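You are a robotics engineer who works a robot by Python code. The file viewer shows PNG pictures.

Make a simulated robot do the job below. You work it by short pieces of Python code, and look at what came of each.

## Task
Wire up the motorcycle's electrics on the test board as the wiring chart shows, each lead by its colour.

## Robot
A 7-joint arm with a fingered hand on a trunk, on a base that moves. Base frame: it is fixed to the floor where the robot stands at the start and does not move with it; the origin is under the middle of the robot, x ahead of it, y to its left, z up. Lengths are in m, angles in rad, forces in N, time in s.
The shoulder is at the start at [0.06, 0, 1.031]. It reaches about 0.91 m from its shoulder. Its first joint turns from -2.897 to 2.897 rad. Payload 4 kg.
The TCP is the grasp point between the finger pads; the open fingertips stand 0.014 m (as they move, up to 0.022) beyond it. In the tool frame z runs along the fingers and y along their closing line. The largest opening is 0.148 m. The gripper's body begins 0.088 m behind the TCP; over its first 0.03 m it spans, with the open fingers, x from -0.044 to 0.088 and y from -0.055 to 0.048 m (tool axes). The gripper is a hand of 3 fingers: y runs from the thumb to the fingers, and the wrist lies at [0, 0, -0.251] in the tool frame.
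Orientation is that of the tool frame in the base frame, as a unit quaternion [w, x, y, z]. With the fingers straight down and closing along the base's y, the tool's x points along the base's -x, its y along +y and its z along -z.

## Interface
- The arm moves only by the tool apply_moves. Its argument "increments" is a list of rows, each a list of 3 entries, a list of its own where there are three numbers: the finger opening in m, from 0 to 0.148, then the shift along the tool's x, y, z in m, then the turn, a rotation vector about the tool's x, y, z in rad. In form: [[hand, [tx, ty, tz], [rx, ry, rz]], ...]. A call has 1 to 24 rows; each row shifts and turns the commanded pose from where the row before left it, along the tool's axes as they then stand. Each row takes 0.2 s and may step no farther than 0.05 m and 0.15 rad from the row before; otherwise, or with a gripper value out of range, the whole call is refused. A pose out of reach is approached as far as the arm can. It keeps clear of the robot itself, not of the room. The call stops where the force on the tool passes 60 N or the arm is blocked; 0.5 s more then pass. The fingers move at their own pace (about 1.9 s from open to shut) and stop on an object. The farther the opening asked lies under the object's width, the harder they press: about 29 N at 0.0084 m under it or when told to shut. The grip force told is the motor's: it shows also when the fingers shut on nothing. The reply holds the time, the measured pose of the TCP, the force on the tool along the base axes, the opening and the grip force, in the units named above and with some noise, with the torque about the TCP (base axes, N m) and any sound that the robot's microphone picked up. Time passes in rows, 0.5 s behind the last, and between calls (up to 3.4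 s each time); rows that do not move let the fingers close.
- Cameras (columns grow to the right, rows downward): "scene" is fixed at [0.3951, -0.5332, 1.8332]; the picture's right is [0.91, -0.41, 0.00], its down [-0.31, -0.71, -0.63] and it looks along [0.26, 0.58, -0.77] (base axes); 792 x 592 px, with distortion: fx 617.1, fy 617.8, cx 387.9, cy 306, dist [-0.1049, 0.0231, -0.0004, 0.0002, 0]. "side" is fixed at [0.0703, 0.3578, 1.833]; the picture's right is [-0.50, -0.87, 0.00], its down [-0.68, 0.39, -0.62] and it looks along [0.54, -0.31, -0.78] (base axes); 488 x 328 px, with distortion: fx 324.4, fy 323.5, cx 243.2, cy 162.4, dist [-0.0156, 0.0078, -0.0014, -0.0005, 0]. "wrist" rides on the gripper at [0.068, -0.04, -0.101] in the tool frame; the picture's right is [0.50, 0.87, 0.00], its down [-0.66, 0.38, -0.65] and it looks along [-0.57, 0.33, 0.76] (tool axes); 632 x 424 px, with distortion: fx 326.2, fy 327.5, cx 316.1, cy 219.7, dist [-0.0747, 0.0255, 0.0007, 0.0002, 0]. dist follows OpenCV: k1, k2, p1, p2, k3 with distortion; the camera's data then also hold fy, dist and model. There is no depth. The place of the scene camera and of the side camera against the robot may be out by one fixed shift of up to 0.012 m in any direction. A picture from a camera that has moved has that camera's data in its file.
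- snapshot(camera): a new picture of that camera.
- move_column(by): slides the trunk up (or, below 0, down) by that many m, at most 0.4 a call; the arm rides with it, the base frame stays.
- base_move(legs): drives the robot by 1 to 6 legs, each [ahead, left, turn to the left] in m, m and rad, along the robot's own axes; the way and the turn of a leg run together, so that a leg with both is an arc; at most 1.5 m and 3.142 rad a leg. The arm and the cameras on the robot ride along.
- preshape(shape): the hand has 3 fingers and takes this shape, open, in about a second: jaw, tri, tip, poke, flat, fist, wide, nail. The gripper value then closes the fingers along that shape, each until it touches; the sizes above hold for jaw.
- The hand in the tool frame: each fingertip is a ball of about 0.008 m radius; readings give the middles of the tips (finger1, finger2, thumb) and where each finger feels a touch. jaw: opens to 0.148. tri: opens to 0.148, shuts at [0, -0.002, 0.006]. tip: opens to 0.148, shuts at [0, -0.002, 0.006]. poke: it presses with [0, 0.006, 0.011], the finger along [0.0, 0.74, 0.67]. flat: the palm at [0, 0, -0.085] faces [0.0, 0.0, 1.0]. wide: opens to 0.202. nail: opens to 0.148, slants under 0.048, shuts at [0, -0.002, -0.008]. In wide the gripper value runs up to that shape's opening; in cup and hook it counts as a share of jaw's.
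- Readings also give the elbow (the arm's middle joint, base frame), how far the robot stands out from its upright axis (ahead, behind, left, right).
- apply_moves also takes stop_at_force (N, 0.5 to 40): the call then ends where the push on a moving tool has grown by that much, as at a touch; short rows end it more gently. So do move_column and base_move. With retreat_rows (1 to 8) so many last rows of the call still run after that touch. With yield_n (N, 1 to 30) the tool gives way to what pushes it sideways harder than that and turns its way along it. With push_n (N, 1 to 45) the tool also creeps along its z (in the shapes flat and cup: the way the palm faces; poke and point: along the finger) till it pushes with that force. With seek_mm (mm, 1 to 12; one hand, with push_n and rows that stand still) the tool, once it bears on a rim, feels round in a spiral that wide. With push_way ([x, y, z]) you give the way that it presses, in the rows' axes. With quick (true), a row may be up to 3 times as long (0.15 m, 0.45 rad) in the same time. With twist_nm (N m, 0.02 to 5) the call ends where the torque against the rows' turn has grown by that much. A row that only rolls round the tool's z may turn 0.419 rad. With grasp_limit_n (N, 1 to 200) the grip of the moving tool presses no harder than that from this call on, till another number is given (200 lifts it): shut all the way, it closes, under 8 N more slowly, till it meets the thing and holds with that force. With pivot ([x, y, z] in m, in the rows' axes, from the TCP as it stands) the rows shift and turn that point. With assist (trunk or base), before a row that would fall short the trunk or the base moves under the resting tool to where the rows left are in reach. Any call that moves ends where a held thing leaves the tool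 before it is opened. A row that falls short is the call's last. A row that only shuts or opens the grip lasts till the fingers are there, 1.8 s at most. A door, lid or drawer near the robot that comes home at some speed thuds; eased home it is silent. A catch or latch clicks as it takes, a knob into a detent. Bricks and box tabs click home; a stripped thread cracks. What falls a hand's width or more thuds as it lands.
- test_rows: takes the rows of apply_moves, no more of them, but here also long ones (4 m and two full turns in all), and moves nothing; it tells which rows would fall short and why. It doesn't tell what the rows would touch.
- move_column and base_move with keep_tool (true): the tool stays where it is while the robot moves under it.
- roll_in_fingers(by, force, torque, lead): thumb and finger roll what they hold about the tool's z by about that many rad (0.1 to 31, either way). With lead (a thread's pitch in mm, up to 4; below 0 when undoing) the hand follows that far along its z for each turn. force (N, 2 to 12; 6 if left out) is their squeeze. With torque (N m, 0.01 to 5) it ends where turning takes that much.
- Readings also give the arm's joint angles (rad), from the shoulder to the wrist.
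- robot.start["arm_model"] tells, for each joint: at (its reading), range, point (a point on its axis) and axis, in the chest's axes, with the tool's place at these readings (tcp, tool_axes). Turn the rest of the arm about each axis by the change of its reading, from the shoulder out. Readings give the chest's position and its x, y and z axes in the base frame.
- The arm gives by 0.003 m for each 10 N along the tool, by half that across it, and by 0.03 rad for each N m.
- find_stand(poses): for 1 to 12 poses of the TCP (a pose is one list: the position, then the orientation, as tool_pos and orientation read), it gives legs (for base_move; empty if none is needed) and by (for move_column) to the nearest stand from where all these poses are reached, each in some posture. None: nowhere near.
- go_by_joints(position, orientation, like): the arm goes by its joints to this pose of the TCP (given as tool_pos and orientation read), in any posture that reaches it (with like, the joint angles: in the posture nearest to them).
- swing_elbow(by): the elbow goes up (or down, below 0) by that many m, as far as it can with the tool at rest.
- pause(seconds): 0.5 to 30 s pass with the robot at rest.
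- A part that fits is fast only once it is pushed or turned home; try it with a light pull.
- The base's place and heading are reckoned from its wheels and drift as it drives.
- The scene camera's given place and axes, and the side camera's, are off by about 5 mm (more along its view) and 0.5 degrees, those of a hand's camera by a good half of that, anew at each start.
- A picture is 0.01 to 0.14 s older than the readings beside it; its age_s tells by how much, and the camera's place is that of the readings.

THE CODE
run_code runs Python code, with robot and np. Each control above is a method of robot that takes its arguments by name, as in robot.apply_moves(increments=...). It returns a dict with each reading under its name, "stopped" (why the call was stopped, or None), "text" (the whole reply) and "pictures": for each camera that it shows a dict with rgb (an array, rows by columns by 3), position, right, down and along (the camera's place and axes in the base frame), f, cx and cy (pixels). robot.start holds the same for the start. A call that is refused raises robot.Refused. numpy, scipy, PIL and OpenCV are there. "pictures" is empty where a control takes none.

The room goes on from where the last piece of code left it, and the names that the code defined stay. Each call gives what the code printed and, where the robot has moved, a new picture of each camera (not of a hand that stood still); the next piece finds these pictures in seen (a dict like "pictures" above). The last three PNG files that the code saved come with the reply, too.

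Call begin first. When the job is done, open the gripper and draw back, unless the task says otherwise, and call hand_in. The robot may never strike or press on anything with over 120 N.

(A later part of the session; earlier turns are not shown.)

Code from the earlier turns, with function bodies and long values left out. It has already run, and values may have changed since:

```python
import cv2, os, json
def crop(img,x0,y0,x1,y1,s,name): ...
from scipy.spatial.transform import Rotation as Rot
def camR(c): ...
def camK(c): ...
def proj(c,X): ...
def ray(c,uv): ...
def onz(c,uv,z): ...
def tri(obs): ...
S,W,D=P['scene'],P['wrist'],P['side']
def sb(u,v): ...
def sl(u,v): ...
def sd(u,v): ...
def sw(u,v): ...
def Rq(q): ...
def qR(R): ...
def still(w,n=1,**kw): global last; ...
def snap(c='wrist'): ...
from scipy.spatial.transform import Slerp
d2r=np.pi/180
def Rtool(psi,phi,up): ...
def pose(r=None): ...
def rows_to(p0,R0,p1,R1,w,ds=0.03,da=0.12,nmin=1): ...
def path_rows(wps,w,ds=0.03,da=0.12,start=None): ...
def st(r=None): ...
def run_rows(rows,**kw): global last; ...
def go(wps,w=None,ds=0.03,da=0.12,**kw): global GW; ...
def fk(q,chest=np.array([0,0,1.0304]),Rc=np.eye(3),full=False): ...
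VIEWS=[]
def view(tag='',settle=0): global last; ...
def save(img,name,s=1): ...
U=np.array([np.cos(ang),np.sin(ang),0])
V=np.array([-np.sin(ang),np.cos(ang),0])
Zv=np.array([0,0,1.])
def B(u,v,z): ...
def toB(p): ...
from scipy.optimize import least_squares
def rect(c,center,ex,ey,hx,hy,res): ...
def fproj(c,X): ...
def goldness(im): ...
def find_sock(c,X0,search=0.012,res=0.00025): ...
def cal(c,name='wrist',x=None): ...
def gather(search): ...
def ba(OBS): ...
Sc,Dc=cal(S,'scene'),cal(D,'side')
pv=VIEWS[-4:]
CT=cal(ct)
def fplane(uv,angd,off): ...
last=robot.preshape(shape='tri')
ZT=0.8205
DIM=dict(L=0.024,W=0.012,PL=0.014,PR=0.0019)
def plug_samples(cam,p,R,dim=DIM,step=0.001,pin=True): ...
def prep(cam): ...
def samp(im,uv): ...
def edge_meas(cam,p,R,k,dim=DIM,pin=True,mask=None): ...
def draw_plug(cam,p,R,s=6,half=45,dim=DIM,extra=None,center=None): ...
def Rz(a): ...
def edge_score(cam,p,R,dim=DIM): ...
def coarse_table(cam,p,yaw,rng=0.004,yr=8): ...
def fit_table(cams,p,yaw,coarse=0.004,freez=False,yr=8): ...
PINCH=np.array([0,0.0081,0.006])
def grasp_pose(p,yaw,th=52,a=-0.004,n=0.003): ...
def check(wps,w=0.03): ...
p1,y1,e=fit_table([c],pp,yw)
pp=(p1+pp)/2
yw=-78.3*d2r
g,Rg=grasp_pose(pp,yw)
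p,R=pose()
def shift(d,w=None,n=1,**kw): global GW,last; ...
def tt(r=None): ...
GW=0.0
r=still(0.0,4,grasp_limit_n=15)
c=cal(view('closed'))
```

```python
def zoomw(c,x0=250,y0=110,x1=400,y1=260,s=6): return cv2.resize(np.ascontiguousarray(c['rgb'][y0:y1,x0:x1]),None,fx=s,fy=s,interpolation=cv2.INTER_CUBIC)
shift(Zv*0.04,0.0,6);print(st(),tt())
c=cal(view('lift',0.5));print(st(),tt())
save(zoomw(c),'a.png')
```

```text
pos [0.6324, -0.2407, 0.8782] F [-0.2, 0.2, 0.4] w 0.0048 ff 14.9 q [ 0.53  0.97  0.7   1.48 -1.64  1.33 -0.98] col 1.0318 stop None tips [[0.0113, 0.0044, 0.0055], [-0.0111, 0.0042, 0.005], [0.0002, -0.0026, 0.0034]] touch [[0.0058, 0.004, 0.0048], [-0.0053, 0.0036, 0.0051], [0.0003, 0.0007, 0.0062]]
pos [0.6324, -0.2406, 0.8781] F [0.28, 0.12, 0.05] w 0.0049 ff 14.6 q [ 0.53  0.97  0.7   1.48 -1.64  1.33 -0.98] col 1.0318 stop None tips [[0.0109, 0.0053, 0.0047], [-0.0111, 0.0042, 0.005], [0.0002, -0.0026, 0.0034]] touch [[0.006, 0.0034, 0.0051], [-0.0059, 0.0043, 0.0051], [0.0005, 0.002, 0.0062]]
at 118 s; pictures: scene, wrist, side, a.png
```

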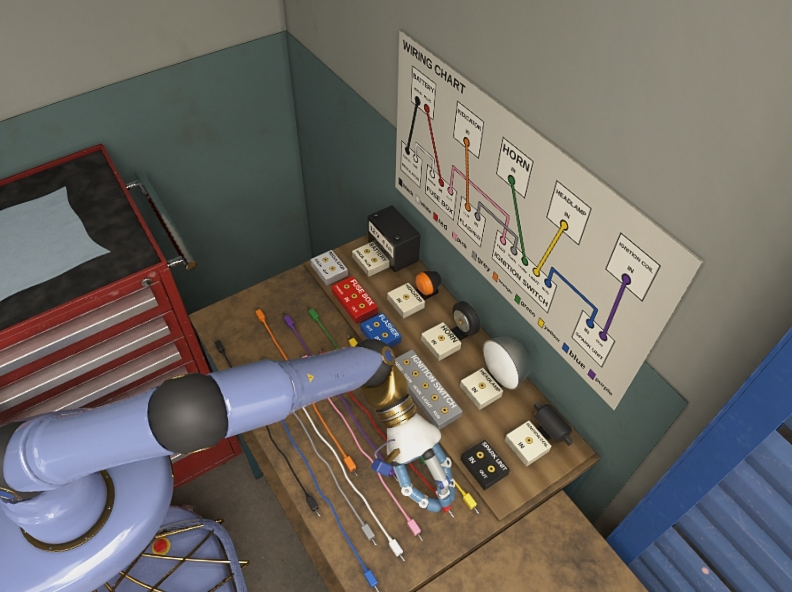

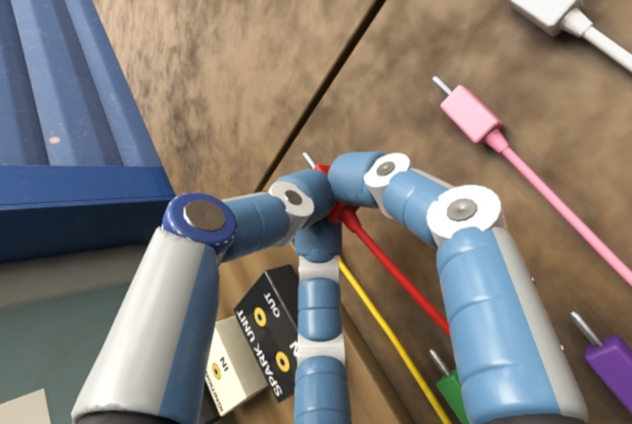

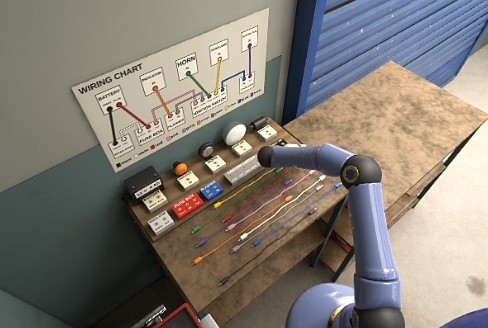

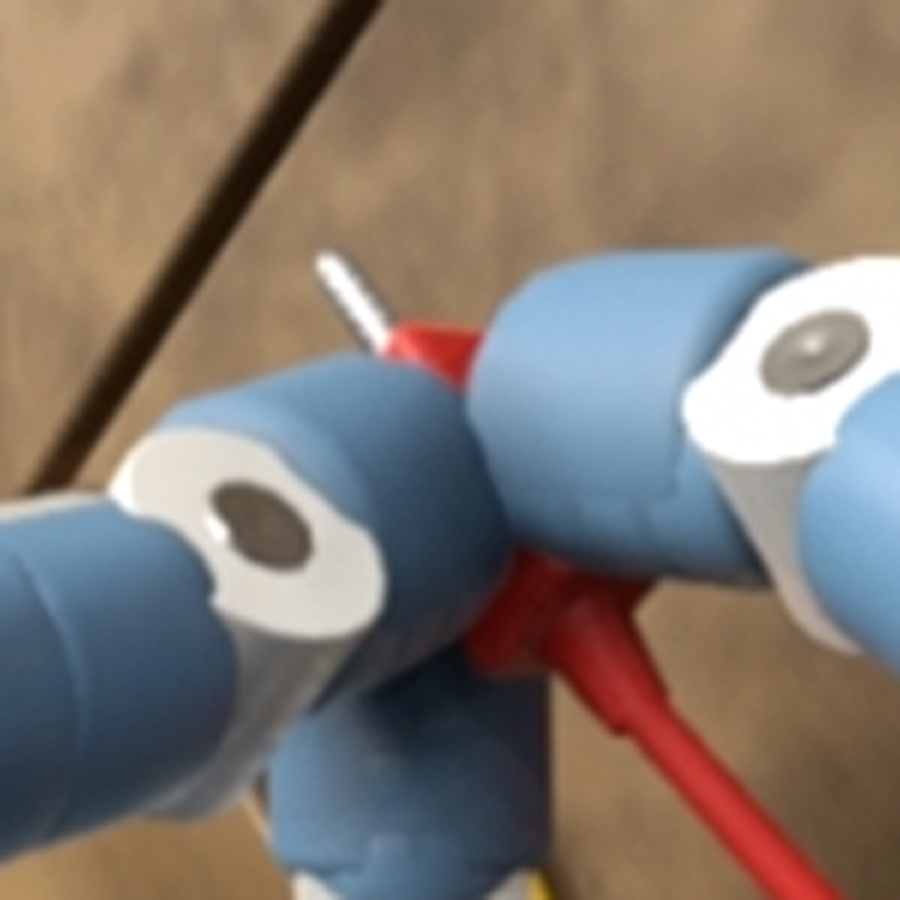

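```python
def zp(u,v,x0=250,y0=110,s=6): return np.array([x0+(u+.5)/s-.5,y0+(v+.5)/s-.5])
def onx(uv,x=0.0):
    d=ray(CT,uv)[0];o=CT['position'];return o+d*(x-o[0])/d[0]
t_=onx(zp(322,262));b_=onx(zp(640,710));print(t_,b_,np.linalg.norm(t_-b_),np.degrees(np.arctan2(-(t_-b_)[1],(t_-b_)[2])))
Rh=Rg.T@Rz(yw);print(Rh)
def toolcam(c):
    d=dict(CT);d['rgb']=c['rgb'];d.pop('_im',None);return d
ph=t_-Rh[:,0]*0.0255
save(draw_plug(toolcam(c),ph,Rh,6,70),'a.png');print(ph)
def plug_R(psi):  # pin down, top face toward the hand (hand looks along psi)
    h=np.array([np.cos(psi*d2r),np.sin(psi*d2r),0]);a=-Zv;n=-h
    return np.c_[a,np.cross(n,a),n]
def tool_for(tip,Rp,ph,Rh):
    R=Rp@Rh.T; return np.array(tip)-R@(ph+Rh[:,0]*0.026),R
p1_,R1_=tool_for(B(-0.10,-0.13,0.87),plug_R(54),ph,Rh)
p,R=pose()
Rm=Slerp([0,1],Rot.from_matrix([R,R1_]))(0.5).as_matrix()
wps=[(B(-0.10,-0.19,0.90),Rm),(p1_,R1_)]
print(check(wps,0.0))
```

```text
[ 0.     -0.0091  0.0323] [ 0.      0.0162 -0.0046] 0.0447657347294336 34.34617980848042
[[ 0.     -1.      0.    ]
 [-0.6157 -0.     -0.788 ]
 [ 0.788   0.     -0.6157]]
[-0.      0.0066  0.0122]
every row is in reach
fingertips at the last pose, as now bent (base frame): [[0.61, -0.154, 0.901], [0.627, -0.167, 0.901], [0.614, -0.166, 0.898]]
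at 118 s; pictures: scene, wrist, side, a.png
```

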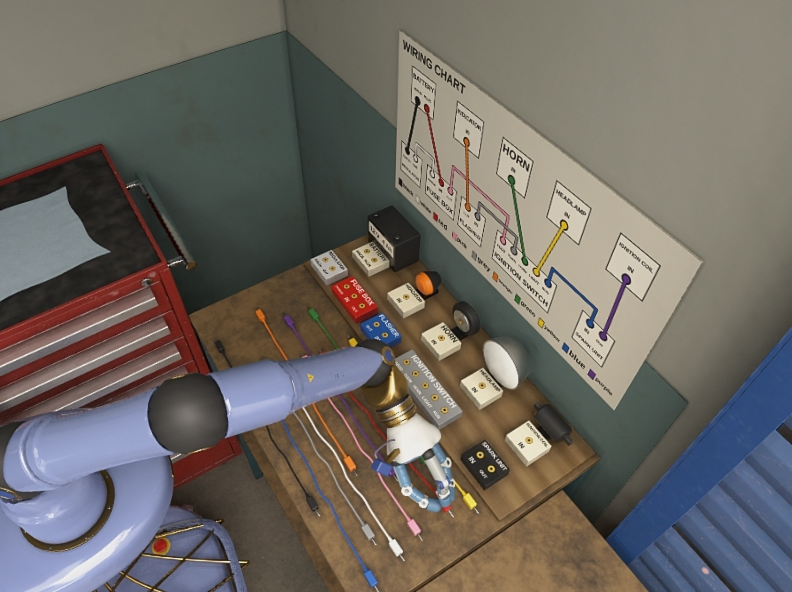

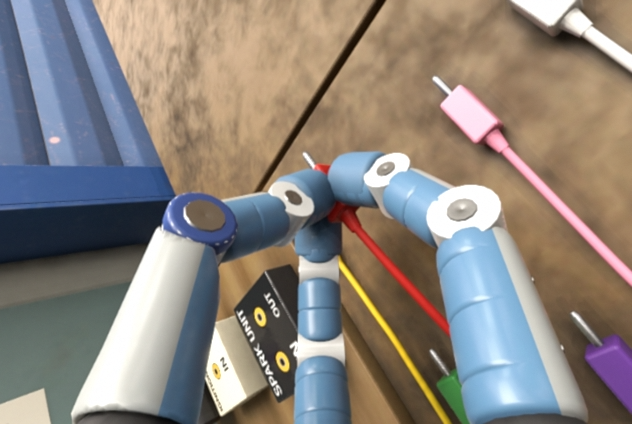

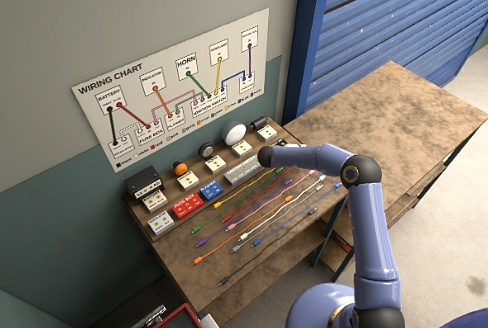

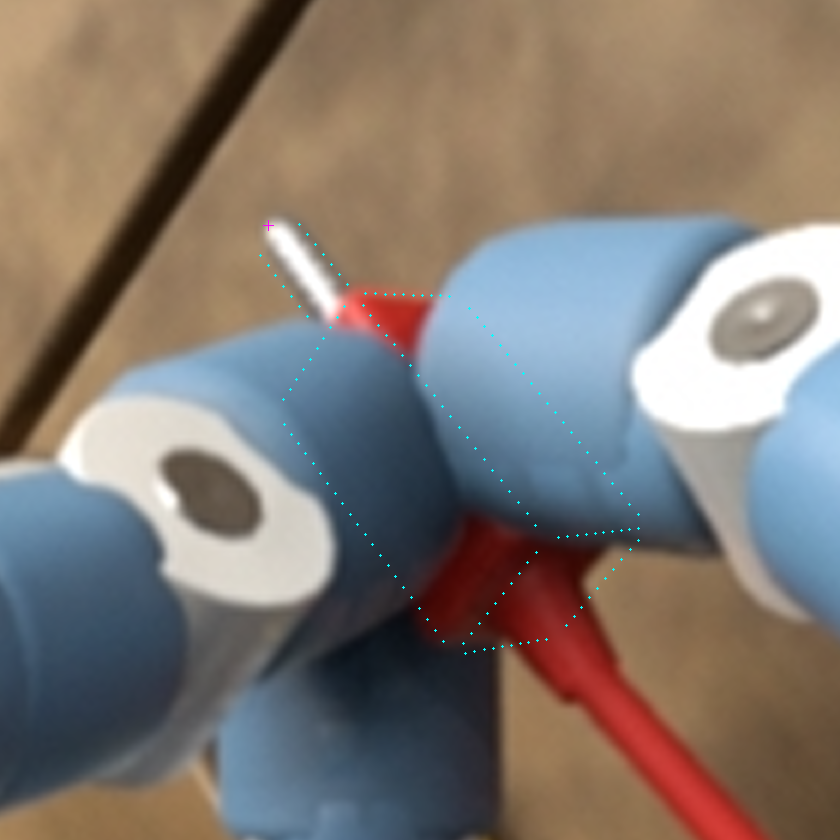

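```python
DIM.update(BL=0.009,BR0=0.0035,BR1=0.0025)
_ps=plug_samples
def plug_samples(cam,p,R,dim=DIM,step=0.001,pin=True):
    pts,tan,kind=_ps(cam,p,R,dim,step,pin)
    o=R.T@(np.array(cam['position'])-p);h=np.array([dim['L'],dim['W'],dim['W']])/2
    w=np.cross([1,0,0],o);w/=np.linalg.norm(w);P2=[];T2=[]
    for t in np.linspace(0.15,0.9,7):
        x=np.array([-h[0]-t*dim['BL'],0,0]);d=o-x
        if d[0]>0:
            y=x+d*((-h[0]-x[0])/d[0])
            if max(abs(y[1]),abs(y[2]))<h[1]+0.0007: continue
        for s in(-1,1):
            P2.append(x+s*w*(dim['BR0']+(dim['BR1']-dim['BR0'])*t));tt_=np.array([-dim['BL'],0,0])+s*w*(dim['BR1']-dim['BR0']);T2.append(tt_/np.linalg.norm(tt_))
    if P2: pts=np.vstack([pts,P2]);tan=np.vstack([tan,T2]);kind=np.r_[kind,[4]*len(P2)]
    return pts,tan,kind
def finger_mask(rgb,dil=2):
    hsv=cv2.cvtColor(np.ascontiguousarray(cv2.GaussianBlur(rgb,(0,0),0.7)),cv2.COLOR_RGB2HSV).astype(int)
    m=((hsv[...,0]>=96)&(hsv[...,0]<=109)&(hsv[...,1]>45)&(hsv[...,1]<175)).astype(np.uint8)
    m=cv2.morphologyEx(m,cv2.MORPH_OPEN,np.ones((3,3),np.uint8))
    return cv2.dilate(m,cv2.getStructuringElement(cv2.MORPH_ELLIPSE,(2*dil+1,2*dil+1)))
def fit6(cams,p,R,prior,ks=(4,3,2.5,2,1.5,1.5),masks=None,pts2=None):
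    masks=masks or [None]*len(cams)
    for k in ks:
        ms=[edge_meas(c,p,R,k,mask=m) for c,m in zip(cams,masks)]
        def mk(x): return p+x[:3],R@Rot.from_rotvec(x[3:]*50).as_matrix()
        def res(x):
            p2,R2=mk(x)
            r=[((fproj(c,p2+m[0]@R2.T)-m[1])*m[2]).sum(1)*m[3] for c,m in zip(cams,ms)]
            if pts2: r+=[(fproj(cams[0],p2+R2@np.array(X))[0]-uv)*2 for X,uv in pts2]
            return np.concatenate(r+[prior(p2,R2)])
        s=least_squares(res,np.zeros(6),loss='soft_l1',f_scale=0.5,x_scale=0.001);p,R=mk(s.x)
    return p,R,np.sqrt(np.mean(s.fun**2)),sum((m[3]>0.3).sum() for m in ms)
def Rbeta(b): 
    b*=d2r;a=np.array([0,-np.sin(b),np.cos(b)]);s=np.array([-1.,0,0]);return np.c_[a,s,np.cross(a,s)]
def beta(R): return np.degrees(np.arctan2(-R[1,0],R[2,0]))
vd=[v for v in VIEWS if v['tag']=='down'][-1];cd=toolcam(vd)
pt,Rt=vd['tool']
p_,R_,e,n=fit6([cd],Rt.T@(pp-pt),Rt.T@Rz(yw),lambda p,R:np.r_[((Rt@p+pt)[2]-ZT-0.006)/0.0005,(Rt@R)[2,:2]/0.01],masks=[finger_mask(cd['rgb'])])
print(p_,beta(R_),R_[0],e,n)
im1=draw_plug(cd,p_,R_,7,45,center=p_)
def hand_prior(x0=0.0): return lambda p,R:np.r_[(p[0]-x0)/0.0003,R[0,0]/0.02,R[0,2]/0.04]
ch=toolcam(c);m=finger_mask(ch['rgb'])
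p2,R2,e,n=fit6([ch],np.array([0,0.0048,0.0115]),Rbeta(35),hand_prior(),masks=[m]);print(p2,beta(R2),R2[0],e,n,'tip',p2+R2[:,0]*0.026)
im2=draw_plug(ch,p2,R2,7,45,center=p2)
save(np.hstack([im1,im2]),'a.png')
```

```text
[-0.0033  0.0108  0.0158] 37.440699279453014 [ 0.0309 -0.9994  0.0121] 0.758111764395306 140
[-0.0008  0.0057  0.0126] 32.08998407582483 [-0.0328 -0.9987  0.0395] 0.350455141469861 64 tip [-0.0017 -0.0081  0.0346]
at 118 s; pictures: a.png
```

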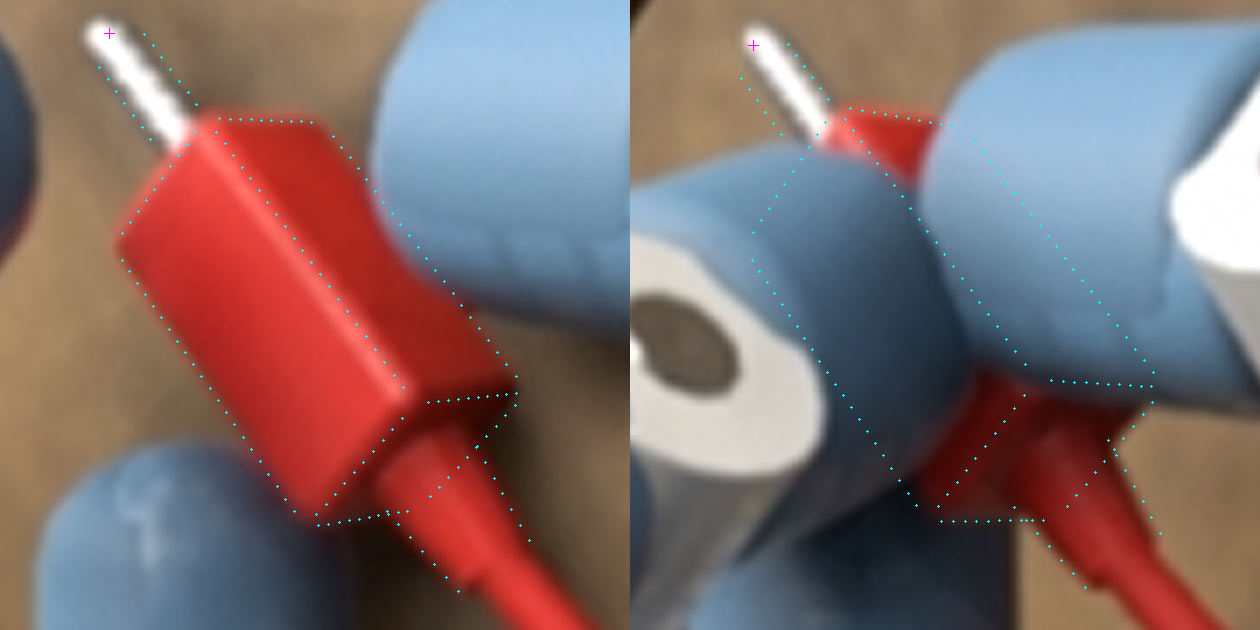

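```python
vpre=[v for v in VIEWS if v['tag']=='pre'][-1]
items=[(cal(vd),pp-Rz(yw)[:,0]*0.002,yw),(cal(vpre),pp,yw),(cal(pv[3]),pp,yw),(cal(pv[0]),pp,yw),(cal(pv[3]),B(-0.1335,-0.1083,ZT+0.006),-81*d2r),(cal(pv[0]),B(-0.1333,-0.1095,ZT+0.006),-81*d2r),(cal(vd),B(-0.1563,-0.2186,ZT+0.006),-81*d2r)]
for cc,p,y in items:
    p,y,e=fit_table([cc],p,y,0.003)
    pts,uv,n,w,off=edge_meas(cc,p,Rz(y),2.5,mask=finger_mask(cc['rgb']))
    _,tan,kind=plug_samples(cc,p,Rz(y))
    X=p+pts@Rz(y).T;dist=np.linalg.norm(X-cc['position'],axis=1)
    out=[]
    for kd,ax in [(1,0),(1,1),(3,0),(4,0)]:
        m=(kind==kd)&(w>0.3)&((np.abs(tan[:,0])>0.5) if ax==0 else (np.abs(tan[:,0])<0.5))
        ref=pts*np.array([1,0,0]) if ax==0 else pts*0
        sg=np.sign(((fproj(cc,X)-fproj(cc,p+ref@Rz(y).T))*n).sum(1))
        o=off*sg*dist/326*1000
        out.append((m.sum(),round(float(np.mean(o[m])),2) if m.any() else None))
    print(toB(p),round(y/d2r,1),out)
```

```text
[-0.1027 -0.2173  0.8265] -78.6 [(np.int64(35), -0.34), (np.int64(38), -0.23), (np.int64(9), -0.46), (np.int64(14), -0.18)]
[-0.1029 -0.2184  0.8265] -77.9 [(np.int64(44), -0.27), (np.int64(30), -0.41), (np.int64(12), -0.72), (np.int64(3), -0.18)]
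[-0.1027 -0.2192  0.8265] -78.9 [(np.int64(44), -0.28), (np.int64(35), -0.34), (np.int64(13), -0.7), (np.int64(14), -0.22)]
[-0.1028 -0.2198  0.8265] -79.7 [(np.int64(44), -0.62), (np.int64(40), -0.39), (np.int64(20), -0.58), (np.int64(14), -0.41)]
[-0.1335 -0.1083  0.8265] -81.5 [(np.int64(44), -0.11), (np.int64(39), -0.26), (np.int64(19), -0.66), (np.int64(10), -0.25)]
[-0.1332 -0.1095  0.8265] -80.4 [(np.int64(44), -0.91), (np.int64(40), -0.34), (np.int64(20), -0.43), (np.int64(10), -0.3)]
[-0.1559 -0.2148  0.8265] -81.9 [(np.int64(44), -0.1), (np.int64(35), -0.19), (np.int64(10), -0.63), (np.int64(13), -0.21)]
at 118 s; pictures: none, as the robot has not moved
```

```python
DIM.update(W=0.0116,L=0.0235,PL=0.01425,PR=0.0014,BR0=0.0033,BR1=0.0023)
ph,Rh,e,n=fit6([ch],np.array([0,0.0048,0.0115]),Rbeta(33),hand_prior(),masks=[finger_mask(ch['rgb'])]);print(ph,beta(Rh),Rh[0],e,n,'tip',ph+Rh[:,0]*0.026)
p1_,R1_=tool_for(B(-0.10,-0.13,0.87),plug_R(54),ph,Rh)
p,R=pose()
Rm=Slerp([0,1],Rot.from_matrix([R,R1_]))(0.5).as_matrix()
go([(B(-0.10,-0.19,0.90),Rm),(p1_,R1_)],0.0,ds=0.02,da=0.09);print(st(),tt())
c=view('hang',0.5);ch=toolcam(c)
ph,Rh,e,n=fit6([ch],ph,Rh,hand_prior(),masks=[finger_mask(ch['rgb'])]);print(ph,beta(Rh),Rh[0],e,n,'tip',ph+Rh[:,0]*0.026)
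save(draw_plug(ch,ph,Rh,7,45,center=ph),'a.png')
def ext(box_s=(190,190,620,592),box_d=(120,100,360,310),name='b.png',ss=2,sd_=4):
    a=snap('scene')['rgb'][box_s[1]:box_s[3],box_s[0]:box_s[2]];b=snap('side')['rgb'][box_d[1]:box_d[3],box_d[0]:box_d[2]]
    a=cv2.resize(np.ascontiguousarray(a),None,fx=ss,fy=ss,interpolation=cv2.INTER_CUBIC);b=cv2.resize(np.ascontiguousarray(b),None,fx=sd_,fy=sd_,interpolation=cv2.INTER_CUBIC)
    H=max(len(a),len(b));pad=lambda x:np.pad(x,((0,H-len(x)),(0,0),(0,0)))
    save(np.hstack([pad(a),pad(b)]),name)
ext()
```

```text
[-0.0001  0.0055  0.0116] 32.53323715519095 [-0.0061 -0.9999  0.0092] 0.23072510877995125 65 tip [-0.0002 -0.0085  0.0335]
pos [0.6155, -0.165, 0.903] F [0.1, 0.1, 0.0] w 0.0049 ff 15.1 q [ 1.17  1.19  1.32  1.36 -0.66  1.07 -1.  ] col 1.0321 stop None tips [[0.0109, 0.0053, 0.0047], [-0.0111, 0.0042, 0.005], [0.0002, -0.0045, 0.0031]] touch [[0.006, 0.0046, 0.0047], [-0.006, 0.0034, 0.005], [-0.0006, 0.0013, 0.0068]]
[0.     0.0058 0.0118] 28.569558254519844 [-0.0356 -0.9993 -0.0109] 0.24868343485021438 60 tip [-0.0009 -0.0066  0.0347]
at 124 s; pictures: scene, wrist, side, a.png, b.png
```

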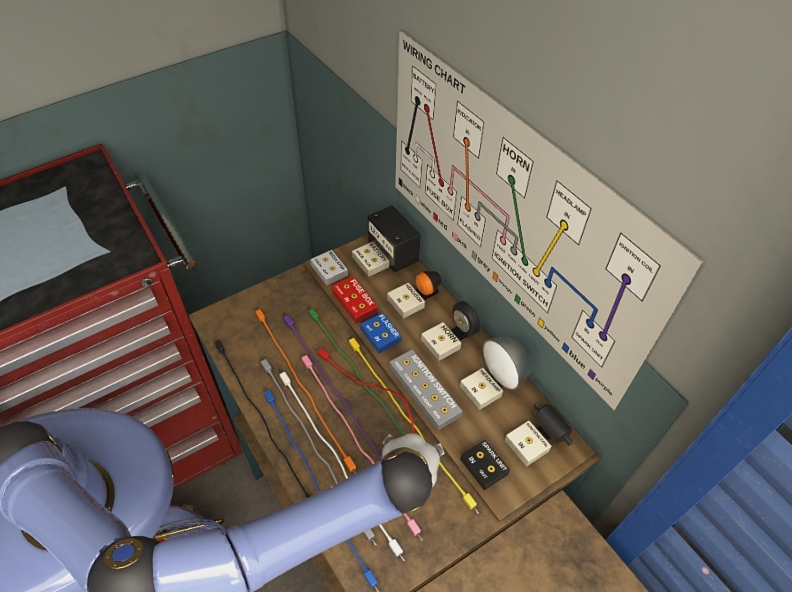

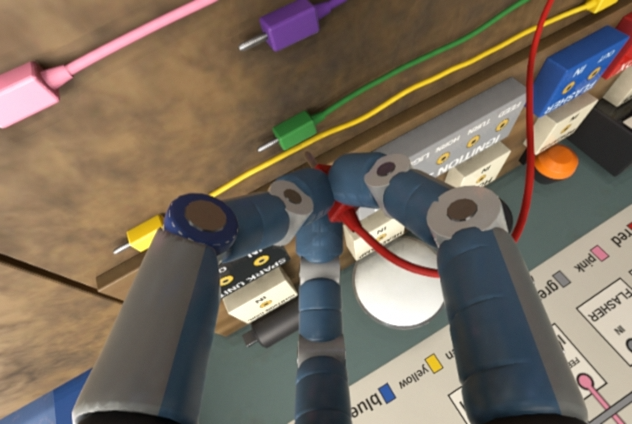

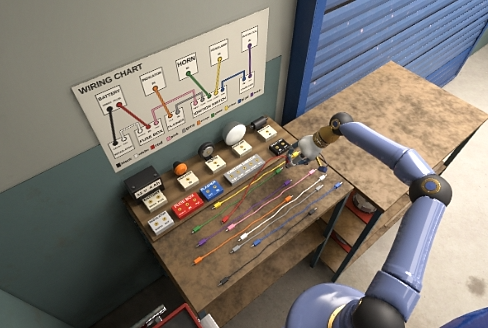

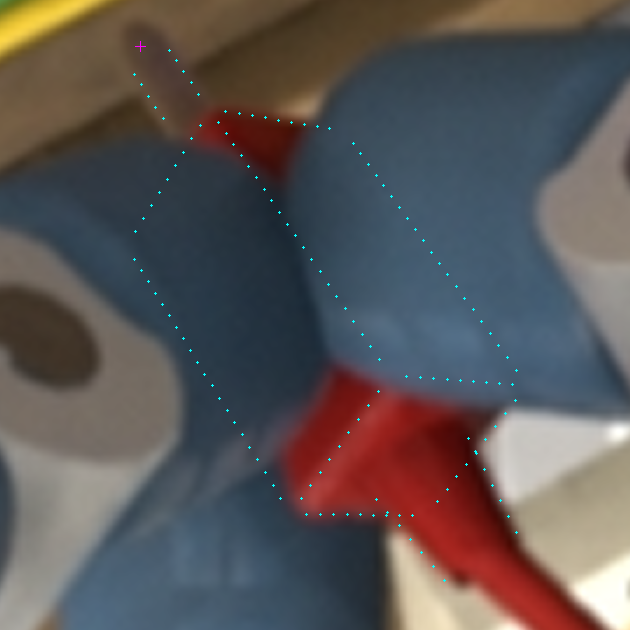

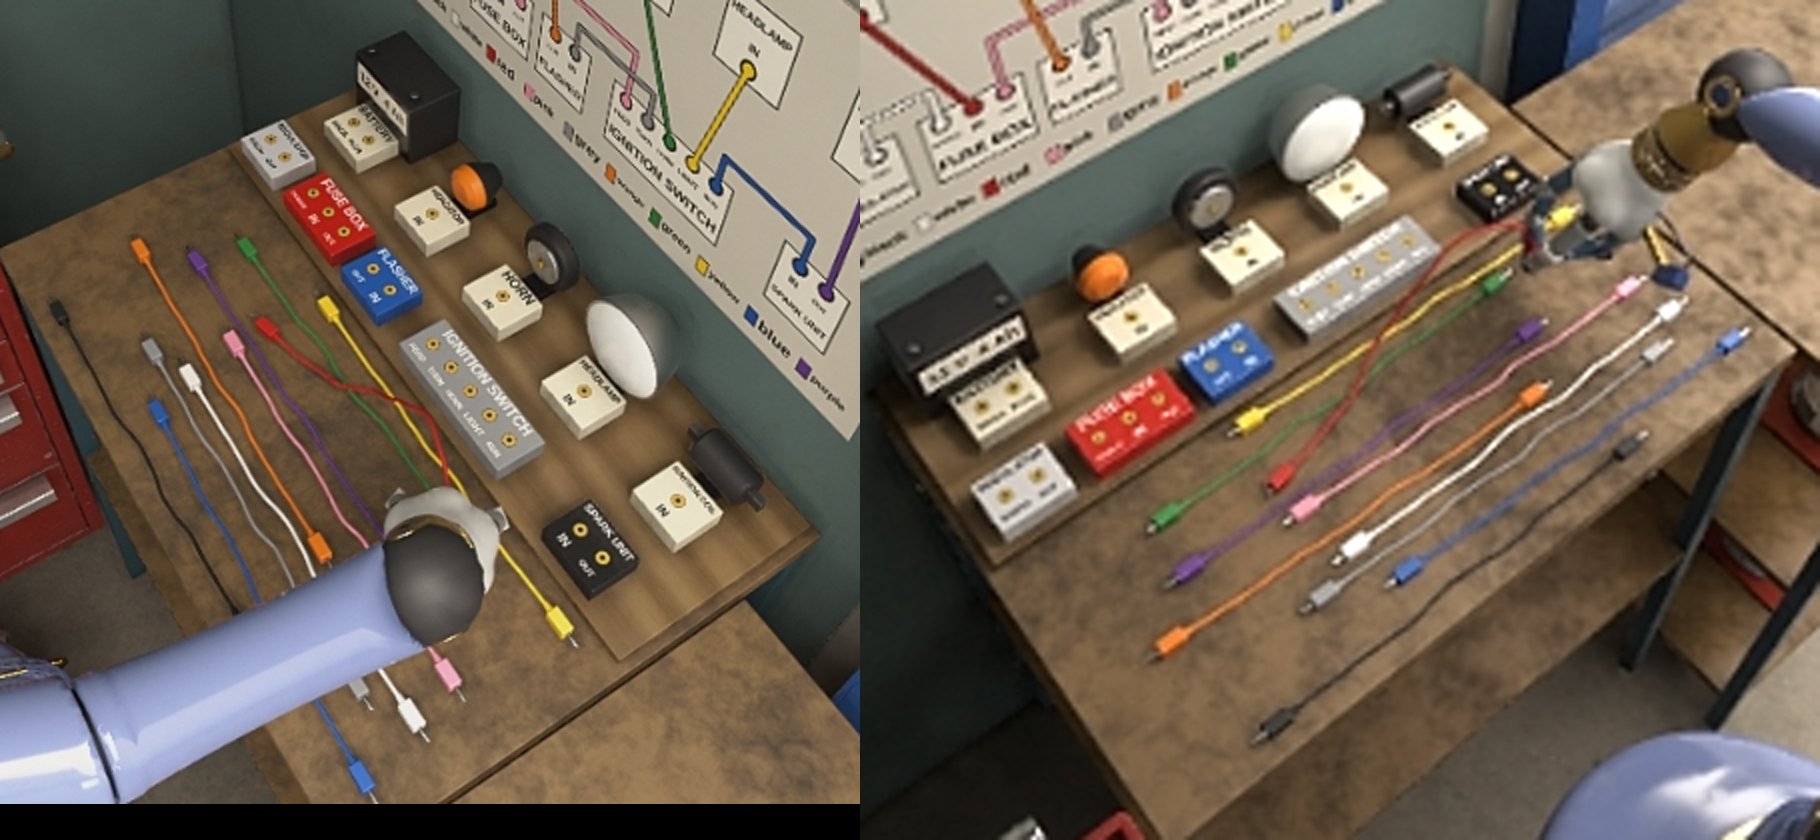

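```python
def inhand(tag='h',settle=0.5,show=False,p0=None,R0=None):
    global ph,Rh
    c=view(tag,settle);ch=toolcam(c);tp=np.array(last['fingertips'])
    ph,Rh,e,n=fit6([ch],ph if p0 is None else p0,Rh if R0 is None else R0,hand_prior((tp[0,0]+tp[1,0])/2*0.5),masks=[finger_mask(ch['rgb'])])
    p,R=pose();tipw=p+R@(ph+Rh[:,0]*0.026);ax=R@Rh[:,0]
    print('inhand',ph,'beta %.1f'%beta(Rh),Rh[0,[0,2]],'e %.2f n %d'%(e,n),'tipT',ph+Rh[:,0]*0.026,'tipB',toB(tipw),'axis',np.array([ax@U,ax@V]))
    return c,draw_plug(ch,ph,Rh,5,45,center=ph)
ims=[]
still(0.0,5,grasp_limit_n=200);print(st(),tt())
c,im=inhand();ims.append(im)
p1_,R1_=tool_for(B(-0.10,-0.13,ZT+0.01),plug_R(54),ph,Rh)
go([(p1_,R1_)],0.0,ds=0.012)
shift(-Zv*0.016,0.0,12,stop_at_force=2);print(st(),tt())
c,im=inhand();ims.append(im);print(st())
shift(-Zv*0.005,0.0,10,stop_at_force=7);print(st(),tt())
c,im=inhand();ims.append(im);print(st())
save(np.hstack(ims),'a.png')
```

```text
pos [0.6154, -0.1646, 0.9029] F [-0.04, 0.03, 0.19] w 0.0045 ff 29.0 q [ 1.18  1.19  1.32  1.37 -0.66  1.07 -1.  ] col 1.0321 stop None tips [[0.0109, 0.0053, 0.0047], [-0.0104, 0.0037, 0.005], [0.0003, -0.0023, 0.0024]] touch [[0.006, 0.0038, 0.0054], [-0.0054, 0.0042, 0.0049], [0.0005, 0.0034, 0.0052]]
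inhand [0.0001 0.0061 0.0109] beta 28.7 [-0.052   0.0078] e 0.29 n 57 tipT [-0.0012 -0.0064  0.0337] tipB [-0.099  -0.1293  0.8711] axis [0.085  0.0169]
pos [0.619, -0.1647, 0.8542] F [-1.0, 0.7, 1.5] w 0.0043 ff 28.5 q [ 1.1   1.23  1.22  1.32 -0.69  1.08 -0.99] col 1.0321 stop stopped in row 9: the force on the tool changed by as much as was asked; the commanded pose now lies on the row's line, as far along as the tool got tips [[0.0104, 0.0048, 0.0049], [-0.0104, 0.0037, 0.005], [0.0003, -0.0023, 0.0024]] touch [[0.0059, 0.0041, 0.0049], [-0.0065, 0.0042, 0.0048], [-0.0006, 0.0024, 0.0058]]
inhand [0.     0.0063 0.0115] beta 28.5 [-0.0289 -0.005 ] e 0.22 n 62 tipT [-0.0007 -0.0061  0.0343] tipB [-0.0982 -0.1299  0.8211] axis [-0.0174  0.0148]
pos [0.619, -0.1647, 0.8542] F [0.06, -0.09, 0.92] w 0.0046 ff 28.7 q [ 1.1   1.23  1.22  1.32 -0.69  1.08 -0.99] col 1.0321 stop None
pos [0.6178, -0.1648, 0.8521] F [-0.3, -0.1, 6.3] w 0.0042 ff 28.6 q [ 1.1   1.23  1.22  1.32 -0.69  1.07 -0.99] col 1.0321 stop None tips [[0.0094, 0.0051, 0.0052], [-0.0093, 0.0044, 0.0049], [0.0003, -0.0023, 0.0024]] touch [[0.0066, 0.0048, 0.0044], [-0.0065, 0.0049, 0.0049], [0.0004, 0.0017, 0.006]]
inhand [0.0002 0.0067 0.0107] beta 27.9 [-0.025   0.0002] e 0.23 n 60 tipT [-0.0005 -0.0054  0.0337] tipB [-0.0992 -0.1294  0.8199] axis [-0.0078  0.0273]
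pos [0.6178, -0.1648, 0.8521] F [-0.39, -0.18, 7.39] w 0.0043 ff 28.7 q [ 1.1   1.23  1.22  1.32 -0.69  1.07 -0.99] col 1.0321 stop None
at 132 s; pictures: scene, wrist, side, a.png
```

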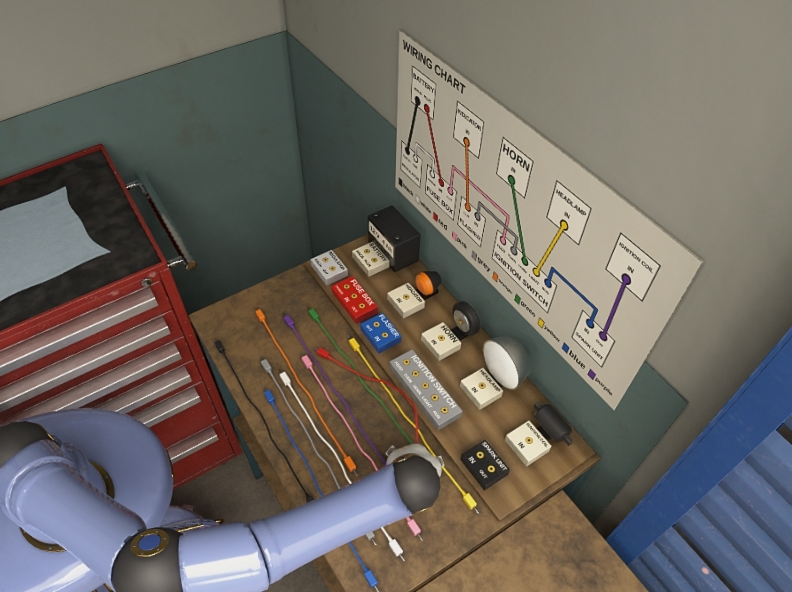

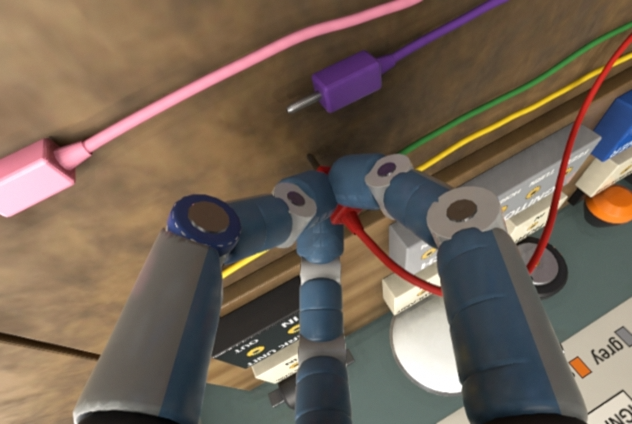

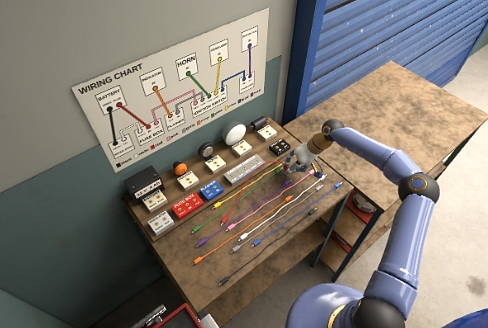

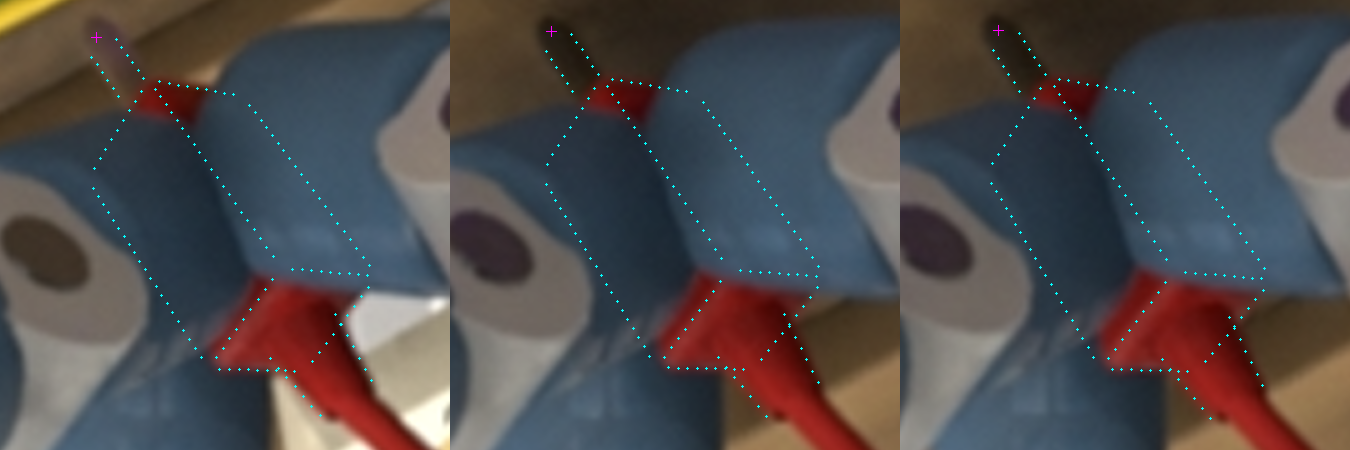

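```python
shift(Zv*0.05,0.0,6)
p,R=pose()
Rg2=Rtool(-79,54,-90)
pc=B(-0.1028,-0.216,ZT+0.0085)
g2=pc-Rg2@ph
Rm=Slerp([0,1],Rot.from_matrix([R,Rg2]))(0.5).as_matrix()
go([(B(-0.10,-0.18,0.90),Rm),(g2+Zv*0.03,Rg2)],0.0,ds=0.02,da=0.09);print(st())
go([(g2+Zv*0.008,Rg2)],0.0,ds=0.008)
shift(-Zv*0.011,0.0,10,stop_at_force=1.5);print(st(),tt())
c,im=inhand()
shift(Zv*0.001,0.0,1)
still(0.02,5);GW=0.02;print(st(),tt())
shift(Zv*0.04,0.02,5);print(st())
p,R=pose();go([(p-R[:,2]*0.03+Zv*0.02,R)])
```

```text
pos [0.633, -0.2378, 0.8693] F [0.8, -0.1, 0.4] w 0.0042 ff 28.4 q [ 0.48  0.98  0.64  1.48 -1.64  1.32 -0.92] col 1.0308 stop None
pos [0.6314, -0.2343, 0.8393] F [0.0, 0.6, 1.3] w 0.0040 ff 29.2 q [ 0.47  1.04  0.63  1.48 -1.68  1.32 -0.88] col 1.0313 stop None tips [[0.0094, 0.0051, 0.0052], [-0.0099, 0.0039, 0.0052], [0.0003, -0.0023, 0.0024]] touch [[0.0055, 0.004, 0.0052], [-0.0067, 0.0043, 0.0049], [0.0004, 0.0016, 0.0061]]
inhand [-0.0001  0.0068  0.0119] beta 30.4 [-0.0011  0.0194] e 0.27 n 61 tipT [-0.0001 -0.0063  0.0343] tipB [-0.1021 -0.2405  0.8242] axis [ 0.0393 -0.9944]
pos [0.6326, -0.2347, 0.8402] F [0.01, -0.24, 0.02] w 0.0201 ff 0.0 q [ 0.47  1.04  0.63  1.48 -1.68  1.32 -0.88] col 1.0313 stop None tips [[0.0164, 0.0091, 0.0068], [-0.0152, 0.009, 0.0059], [0.0002, -0.0172, 0.0068]] touch None
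pos [0.6321, -0.2342, 0.8802] F [-0.1, 0.3, 0.1] w 0.0201 ff 0.2 q [ 0.49  0.97  0.67  1.48 -1.64  1.35 -0.94] col 1.0327 stop None
at 147 s; pictures: scene, wrist, side
```

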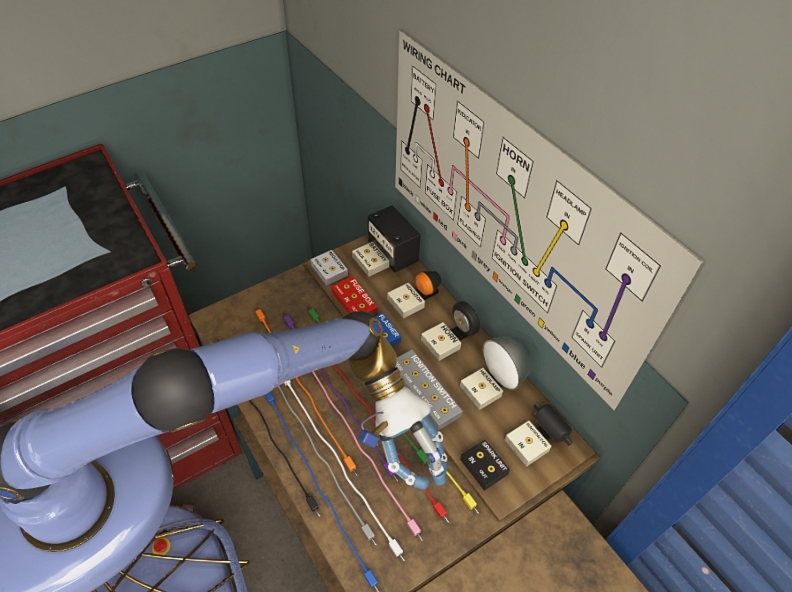

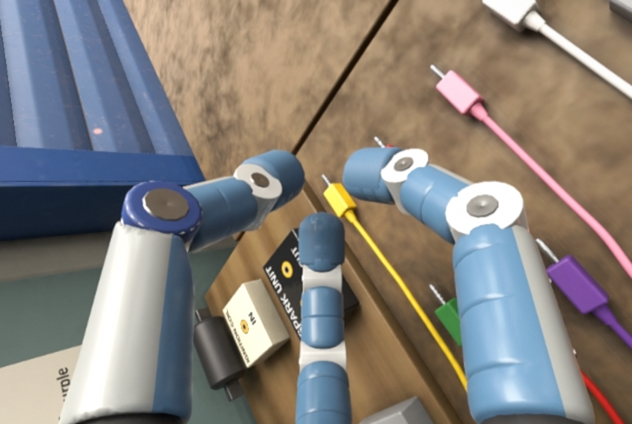

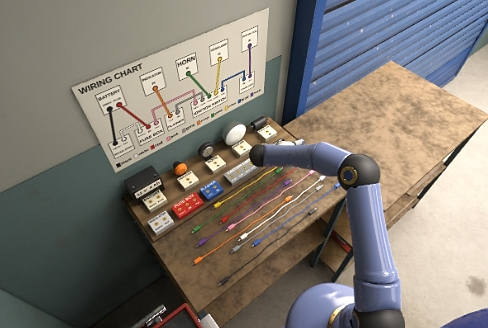

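```python
p,R=pose()
go([(p+Zv*0.1,Rtool(-79,25,-110)),((0.50,-0.12,1.0),Rtool(9,5,90)),((0.40,-0.05,1.0),Rtool(9,10,-30))],0.148,0.04,0.14)
c1=cal(view('base1',0.5));print(st(),last['stands out'])
go([((0.37,0.15,1.0),Rtool(9,10,-30))],0.148,0.04,0.14)
c2=cal(view('base2',0.5));print(st(),last['stands out'])
save(np.hstack([c1['rgb'],c2['rgb']]),'a.png',1.4)
```

```text
pos [0.4007, -0.0517, 1.0] F [0.08, -0.21, 0.4] w 0.1472 ff 0.1 q [ 1.23 -0.18  0.94  2.17  0.28  0.94  1.5 ] col 1.0326 stop None [0.486, 0.285, 0.322, 0.261]
pos [0.3689, 0.1496, 0.9987] F [-0.06, 0.3, -0.09] w 0.1472 ff 0.0 q [ 0.91 -0.35  1.18  2.18  0.38  0.96  2.03] col 1.0324 stop None [0.456, 0.285, 0.322, 0.261]
at 157 s; pictures: scene, wrist, side, a.png
```

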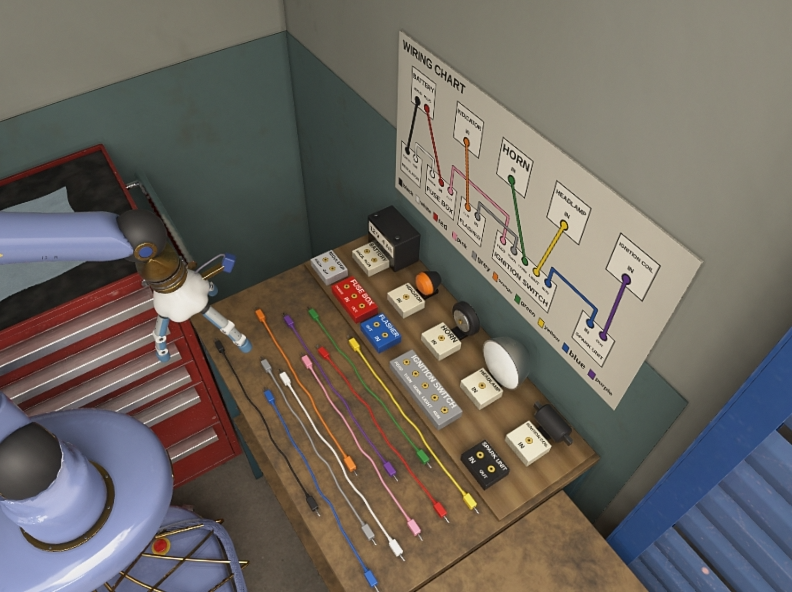

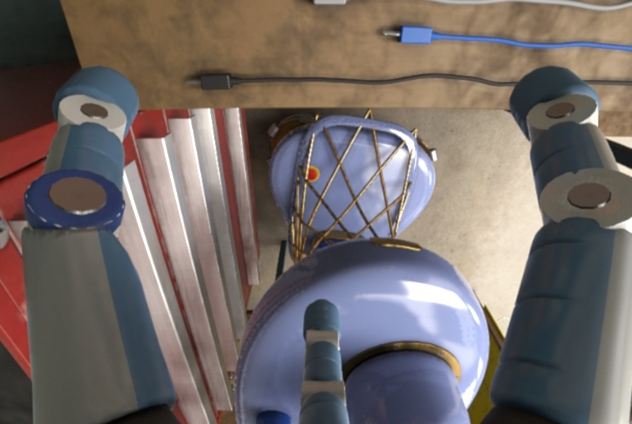

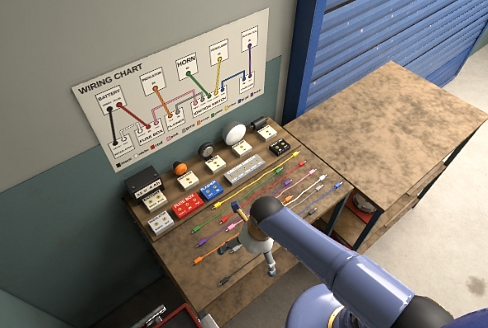

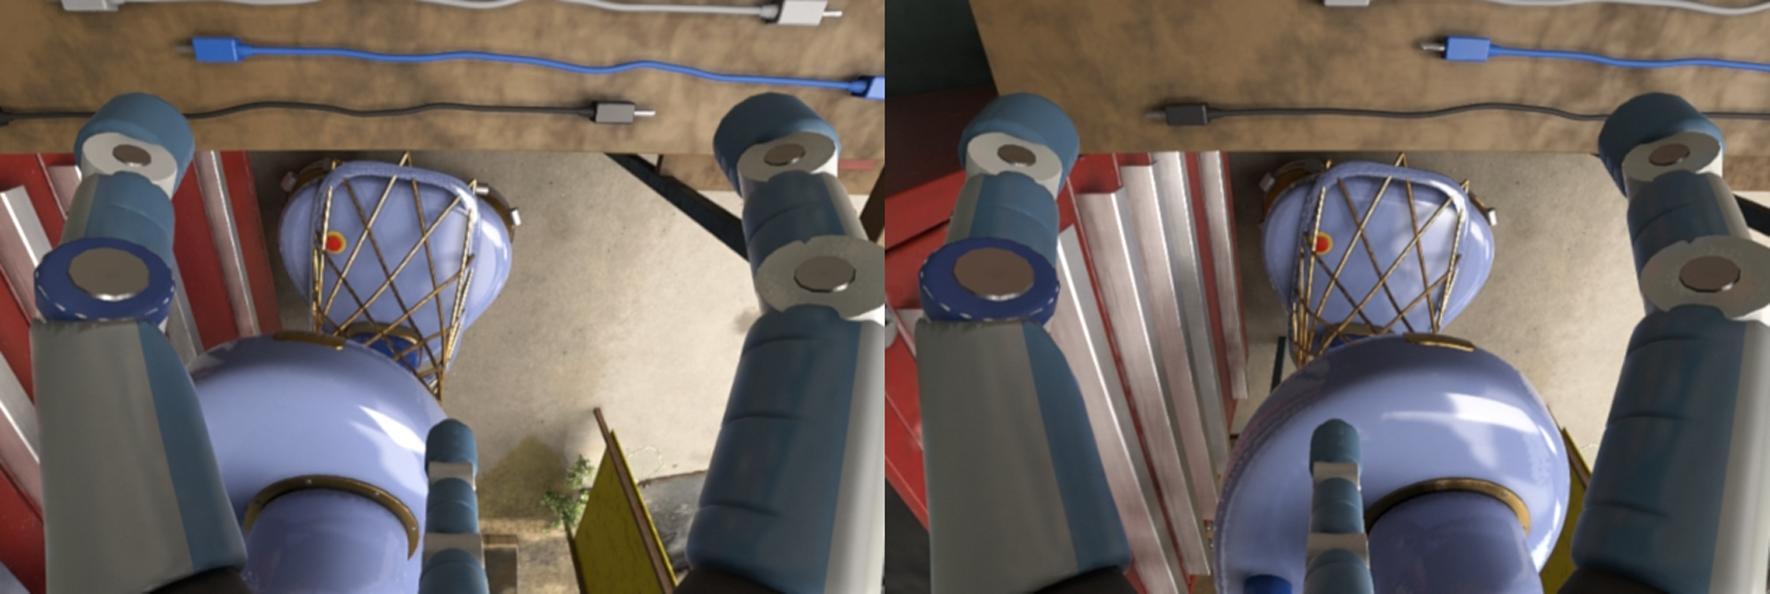

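```python
f1=lambda u,v:((u+.5)/1.4-.5,(v+.5)/1.4-.5); f2=lambda u,v:((u+.5)/1.4-.5-632,(v+.5)/1.4-.5)
for n,a,b in [('spike mid',(408,153),(1403,154)),('spike L',(334,160),(1331,159)),('spike R',(474,181),(1467,182)),('wheelL',(286,181),(1266,182)),('wheelR',(518,217),(1494,216)),('estop',(334,242),(1321,243)),('skirt gold',(308,338),(1440,340))]:
    X,e=tri([(c1,f1(*a)),(c2,f2(*b))]);print(n,X,toB(X),e)
print('table edge',toB(onz(c1,[f1(300,151),f1(600,153)],ZT)),toB(onz(c2,[f2(1003,135),f2(975,20)],ZT)))
Wc=cal(W)
print('shelf',[ (z,toB(onz(Sc,[(234.5,416),(262,478)],z)).round(3).tolist()) for z in (0,0.1,0.2,0.3)])
for n,a,b in [('chest corner',(166,265),(186,303))]:
    print(n,tri([(Sc,a),(Dc,b)]))
print('chest top corner on z',[(z,onz(Sc,[(166,265),(102,146),(0,330)],z).round(3).tolist()) for z in (0.85,0.9,0.95)])
print('chest bottom',onz(Sc,[(240,460)],0.1),onz(c2,[f2(1246,398)],0.15),onz(c1,[f1(275,320)],0.15))
print('shelf edge from side',[(z,toB(onz(Dc,[sd(1020,700),sd(640,1000)],z)).round(3).tolist()) for z in (0.2,0.3,0.4)], 'leg foot',toB(onz(Dc,[sd(962,835)],0)))
print('wall corner',tri([(Sc,(287,31)),(Sc,(287.1,31))])[0] if 0 else '', toB(onz(Sc,[(287,31)],1.1)))
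```

```text
spike mid [ 0.2672 -0.0013  0.2395] [-0.4281  0.0763  0.2395] [array([0. , 0.3]), array([ 0. , -0.3])]
spike L [0.2415 0.1307 0.2643] [-0.4336  0.2108  0.2643] [array([-0. , -0.3]), array([0. , 0.3])]
spike R [ 0.2376 -0.1318  0.2501] [-0.4771 -0.0482  0.2501] [array([-0. ,  0.2]), array([ 0. , -0.2])]
wheelL [0.1485 0.2567 0.1431] [-0.5065  0.3494  0.1431] [array([0. , 0.4]), array([-0. , -0.4])]
wheelR [ 0.1441 -0.2571  0.1284] [-0.5885 -0.1579  0.1284] [array([ 0. , -0.3]), array([-0. ,  0.3])]
estop [0.0741 0.1254 0.2564] [-0.5999  0.2308  0.2564] [array([0. , 0.2]), array([ 0. , -0.2])]
skirt gold [0.2291 0.0376 0.7992] [-0.46    0.1206  0.7992] [array([ 0. , -0.2]), array([0. , 0.2])]
table edge [[-0.3038  0.0977  0.8205]
 [-0.3039 -0.0909  0.8205]] [[-0.2898  0.4178  0.8205]
 [-0.2278  0.4121  0.8205]]
shelf [(0, [[-0.264, 0.63, 0.0], [-0.284, 0.381, -0.0]]), (0.1, [[-0.271, 0.57, 0.1], [-0.289, 0.334, 0.1]]), (0.2, [[-0.278, 0.51, 0.2], [-0.295, 0.288, 0.2]]), (0.3, [[-0.284, 0.45, 0.3], [-0.3, 0.241, 0.3]])]
chest corner (array([0.3353, 0.3639, 0.9633]), [array([ 0.1, -0.1]), array([0., 0.])])
chest top corner on z [(0.85, [[0.328, 0.48, 0.85], [0.252, 0.988, 0.85], [-0.033, 0.445, 0.85]]), (0.9, [[0.331, 0.429, 0.9], [0.259, 0.911, 0.9], [-0.012, 0.395, 0.9]]), (0.95, [[0.334, 0.377, 0.95], [0.266, 0.834, 0.95], [0.01, 0.345, 0.95]])]
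chest bottom [[0.3213 0.3569 0.1   ]] [[-0.4602  0.2631  0.15  ]] [[-0.2077  0.2875  0.15  ]]
shelf edge from side [(0.2, [[-0.258, -0.354, 0.2], [-0.242, 0.163, 0.2]]), (0.3, [[-0.277, -0.305, 0.3], [-0.262, 0.181, 0.3]]), (0.4, [[-0.297, -0.255, 0.4], [-0.282, 0.199, 0.4]])] leg foot [[-0.2918 -0.2768  0.    ]]
wall corner  [[0.2066 0.882  1.1   ]]
at 157 s; pictures: none, as the robot has not moved
```

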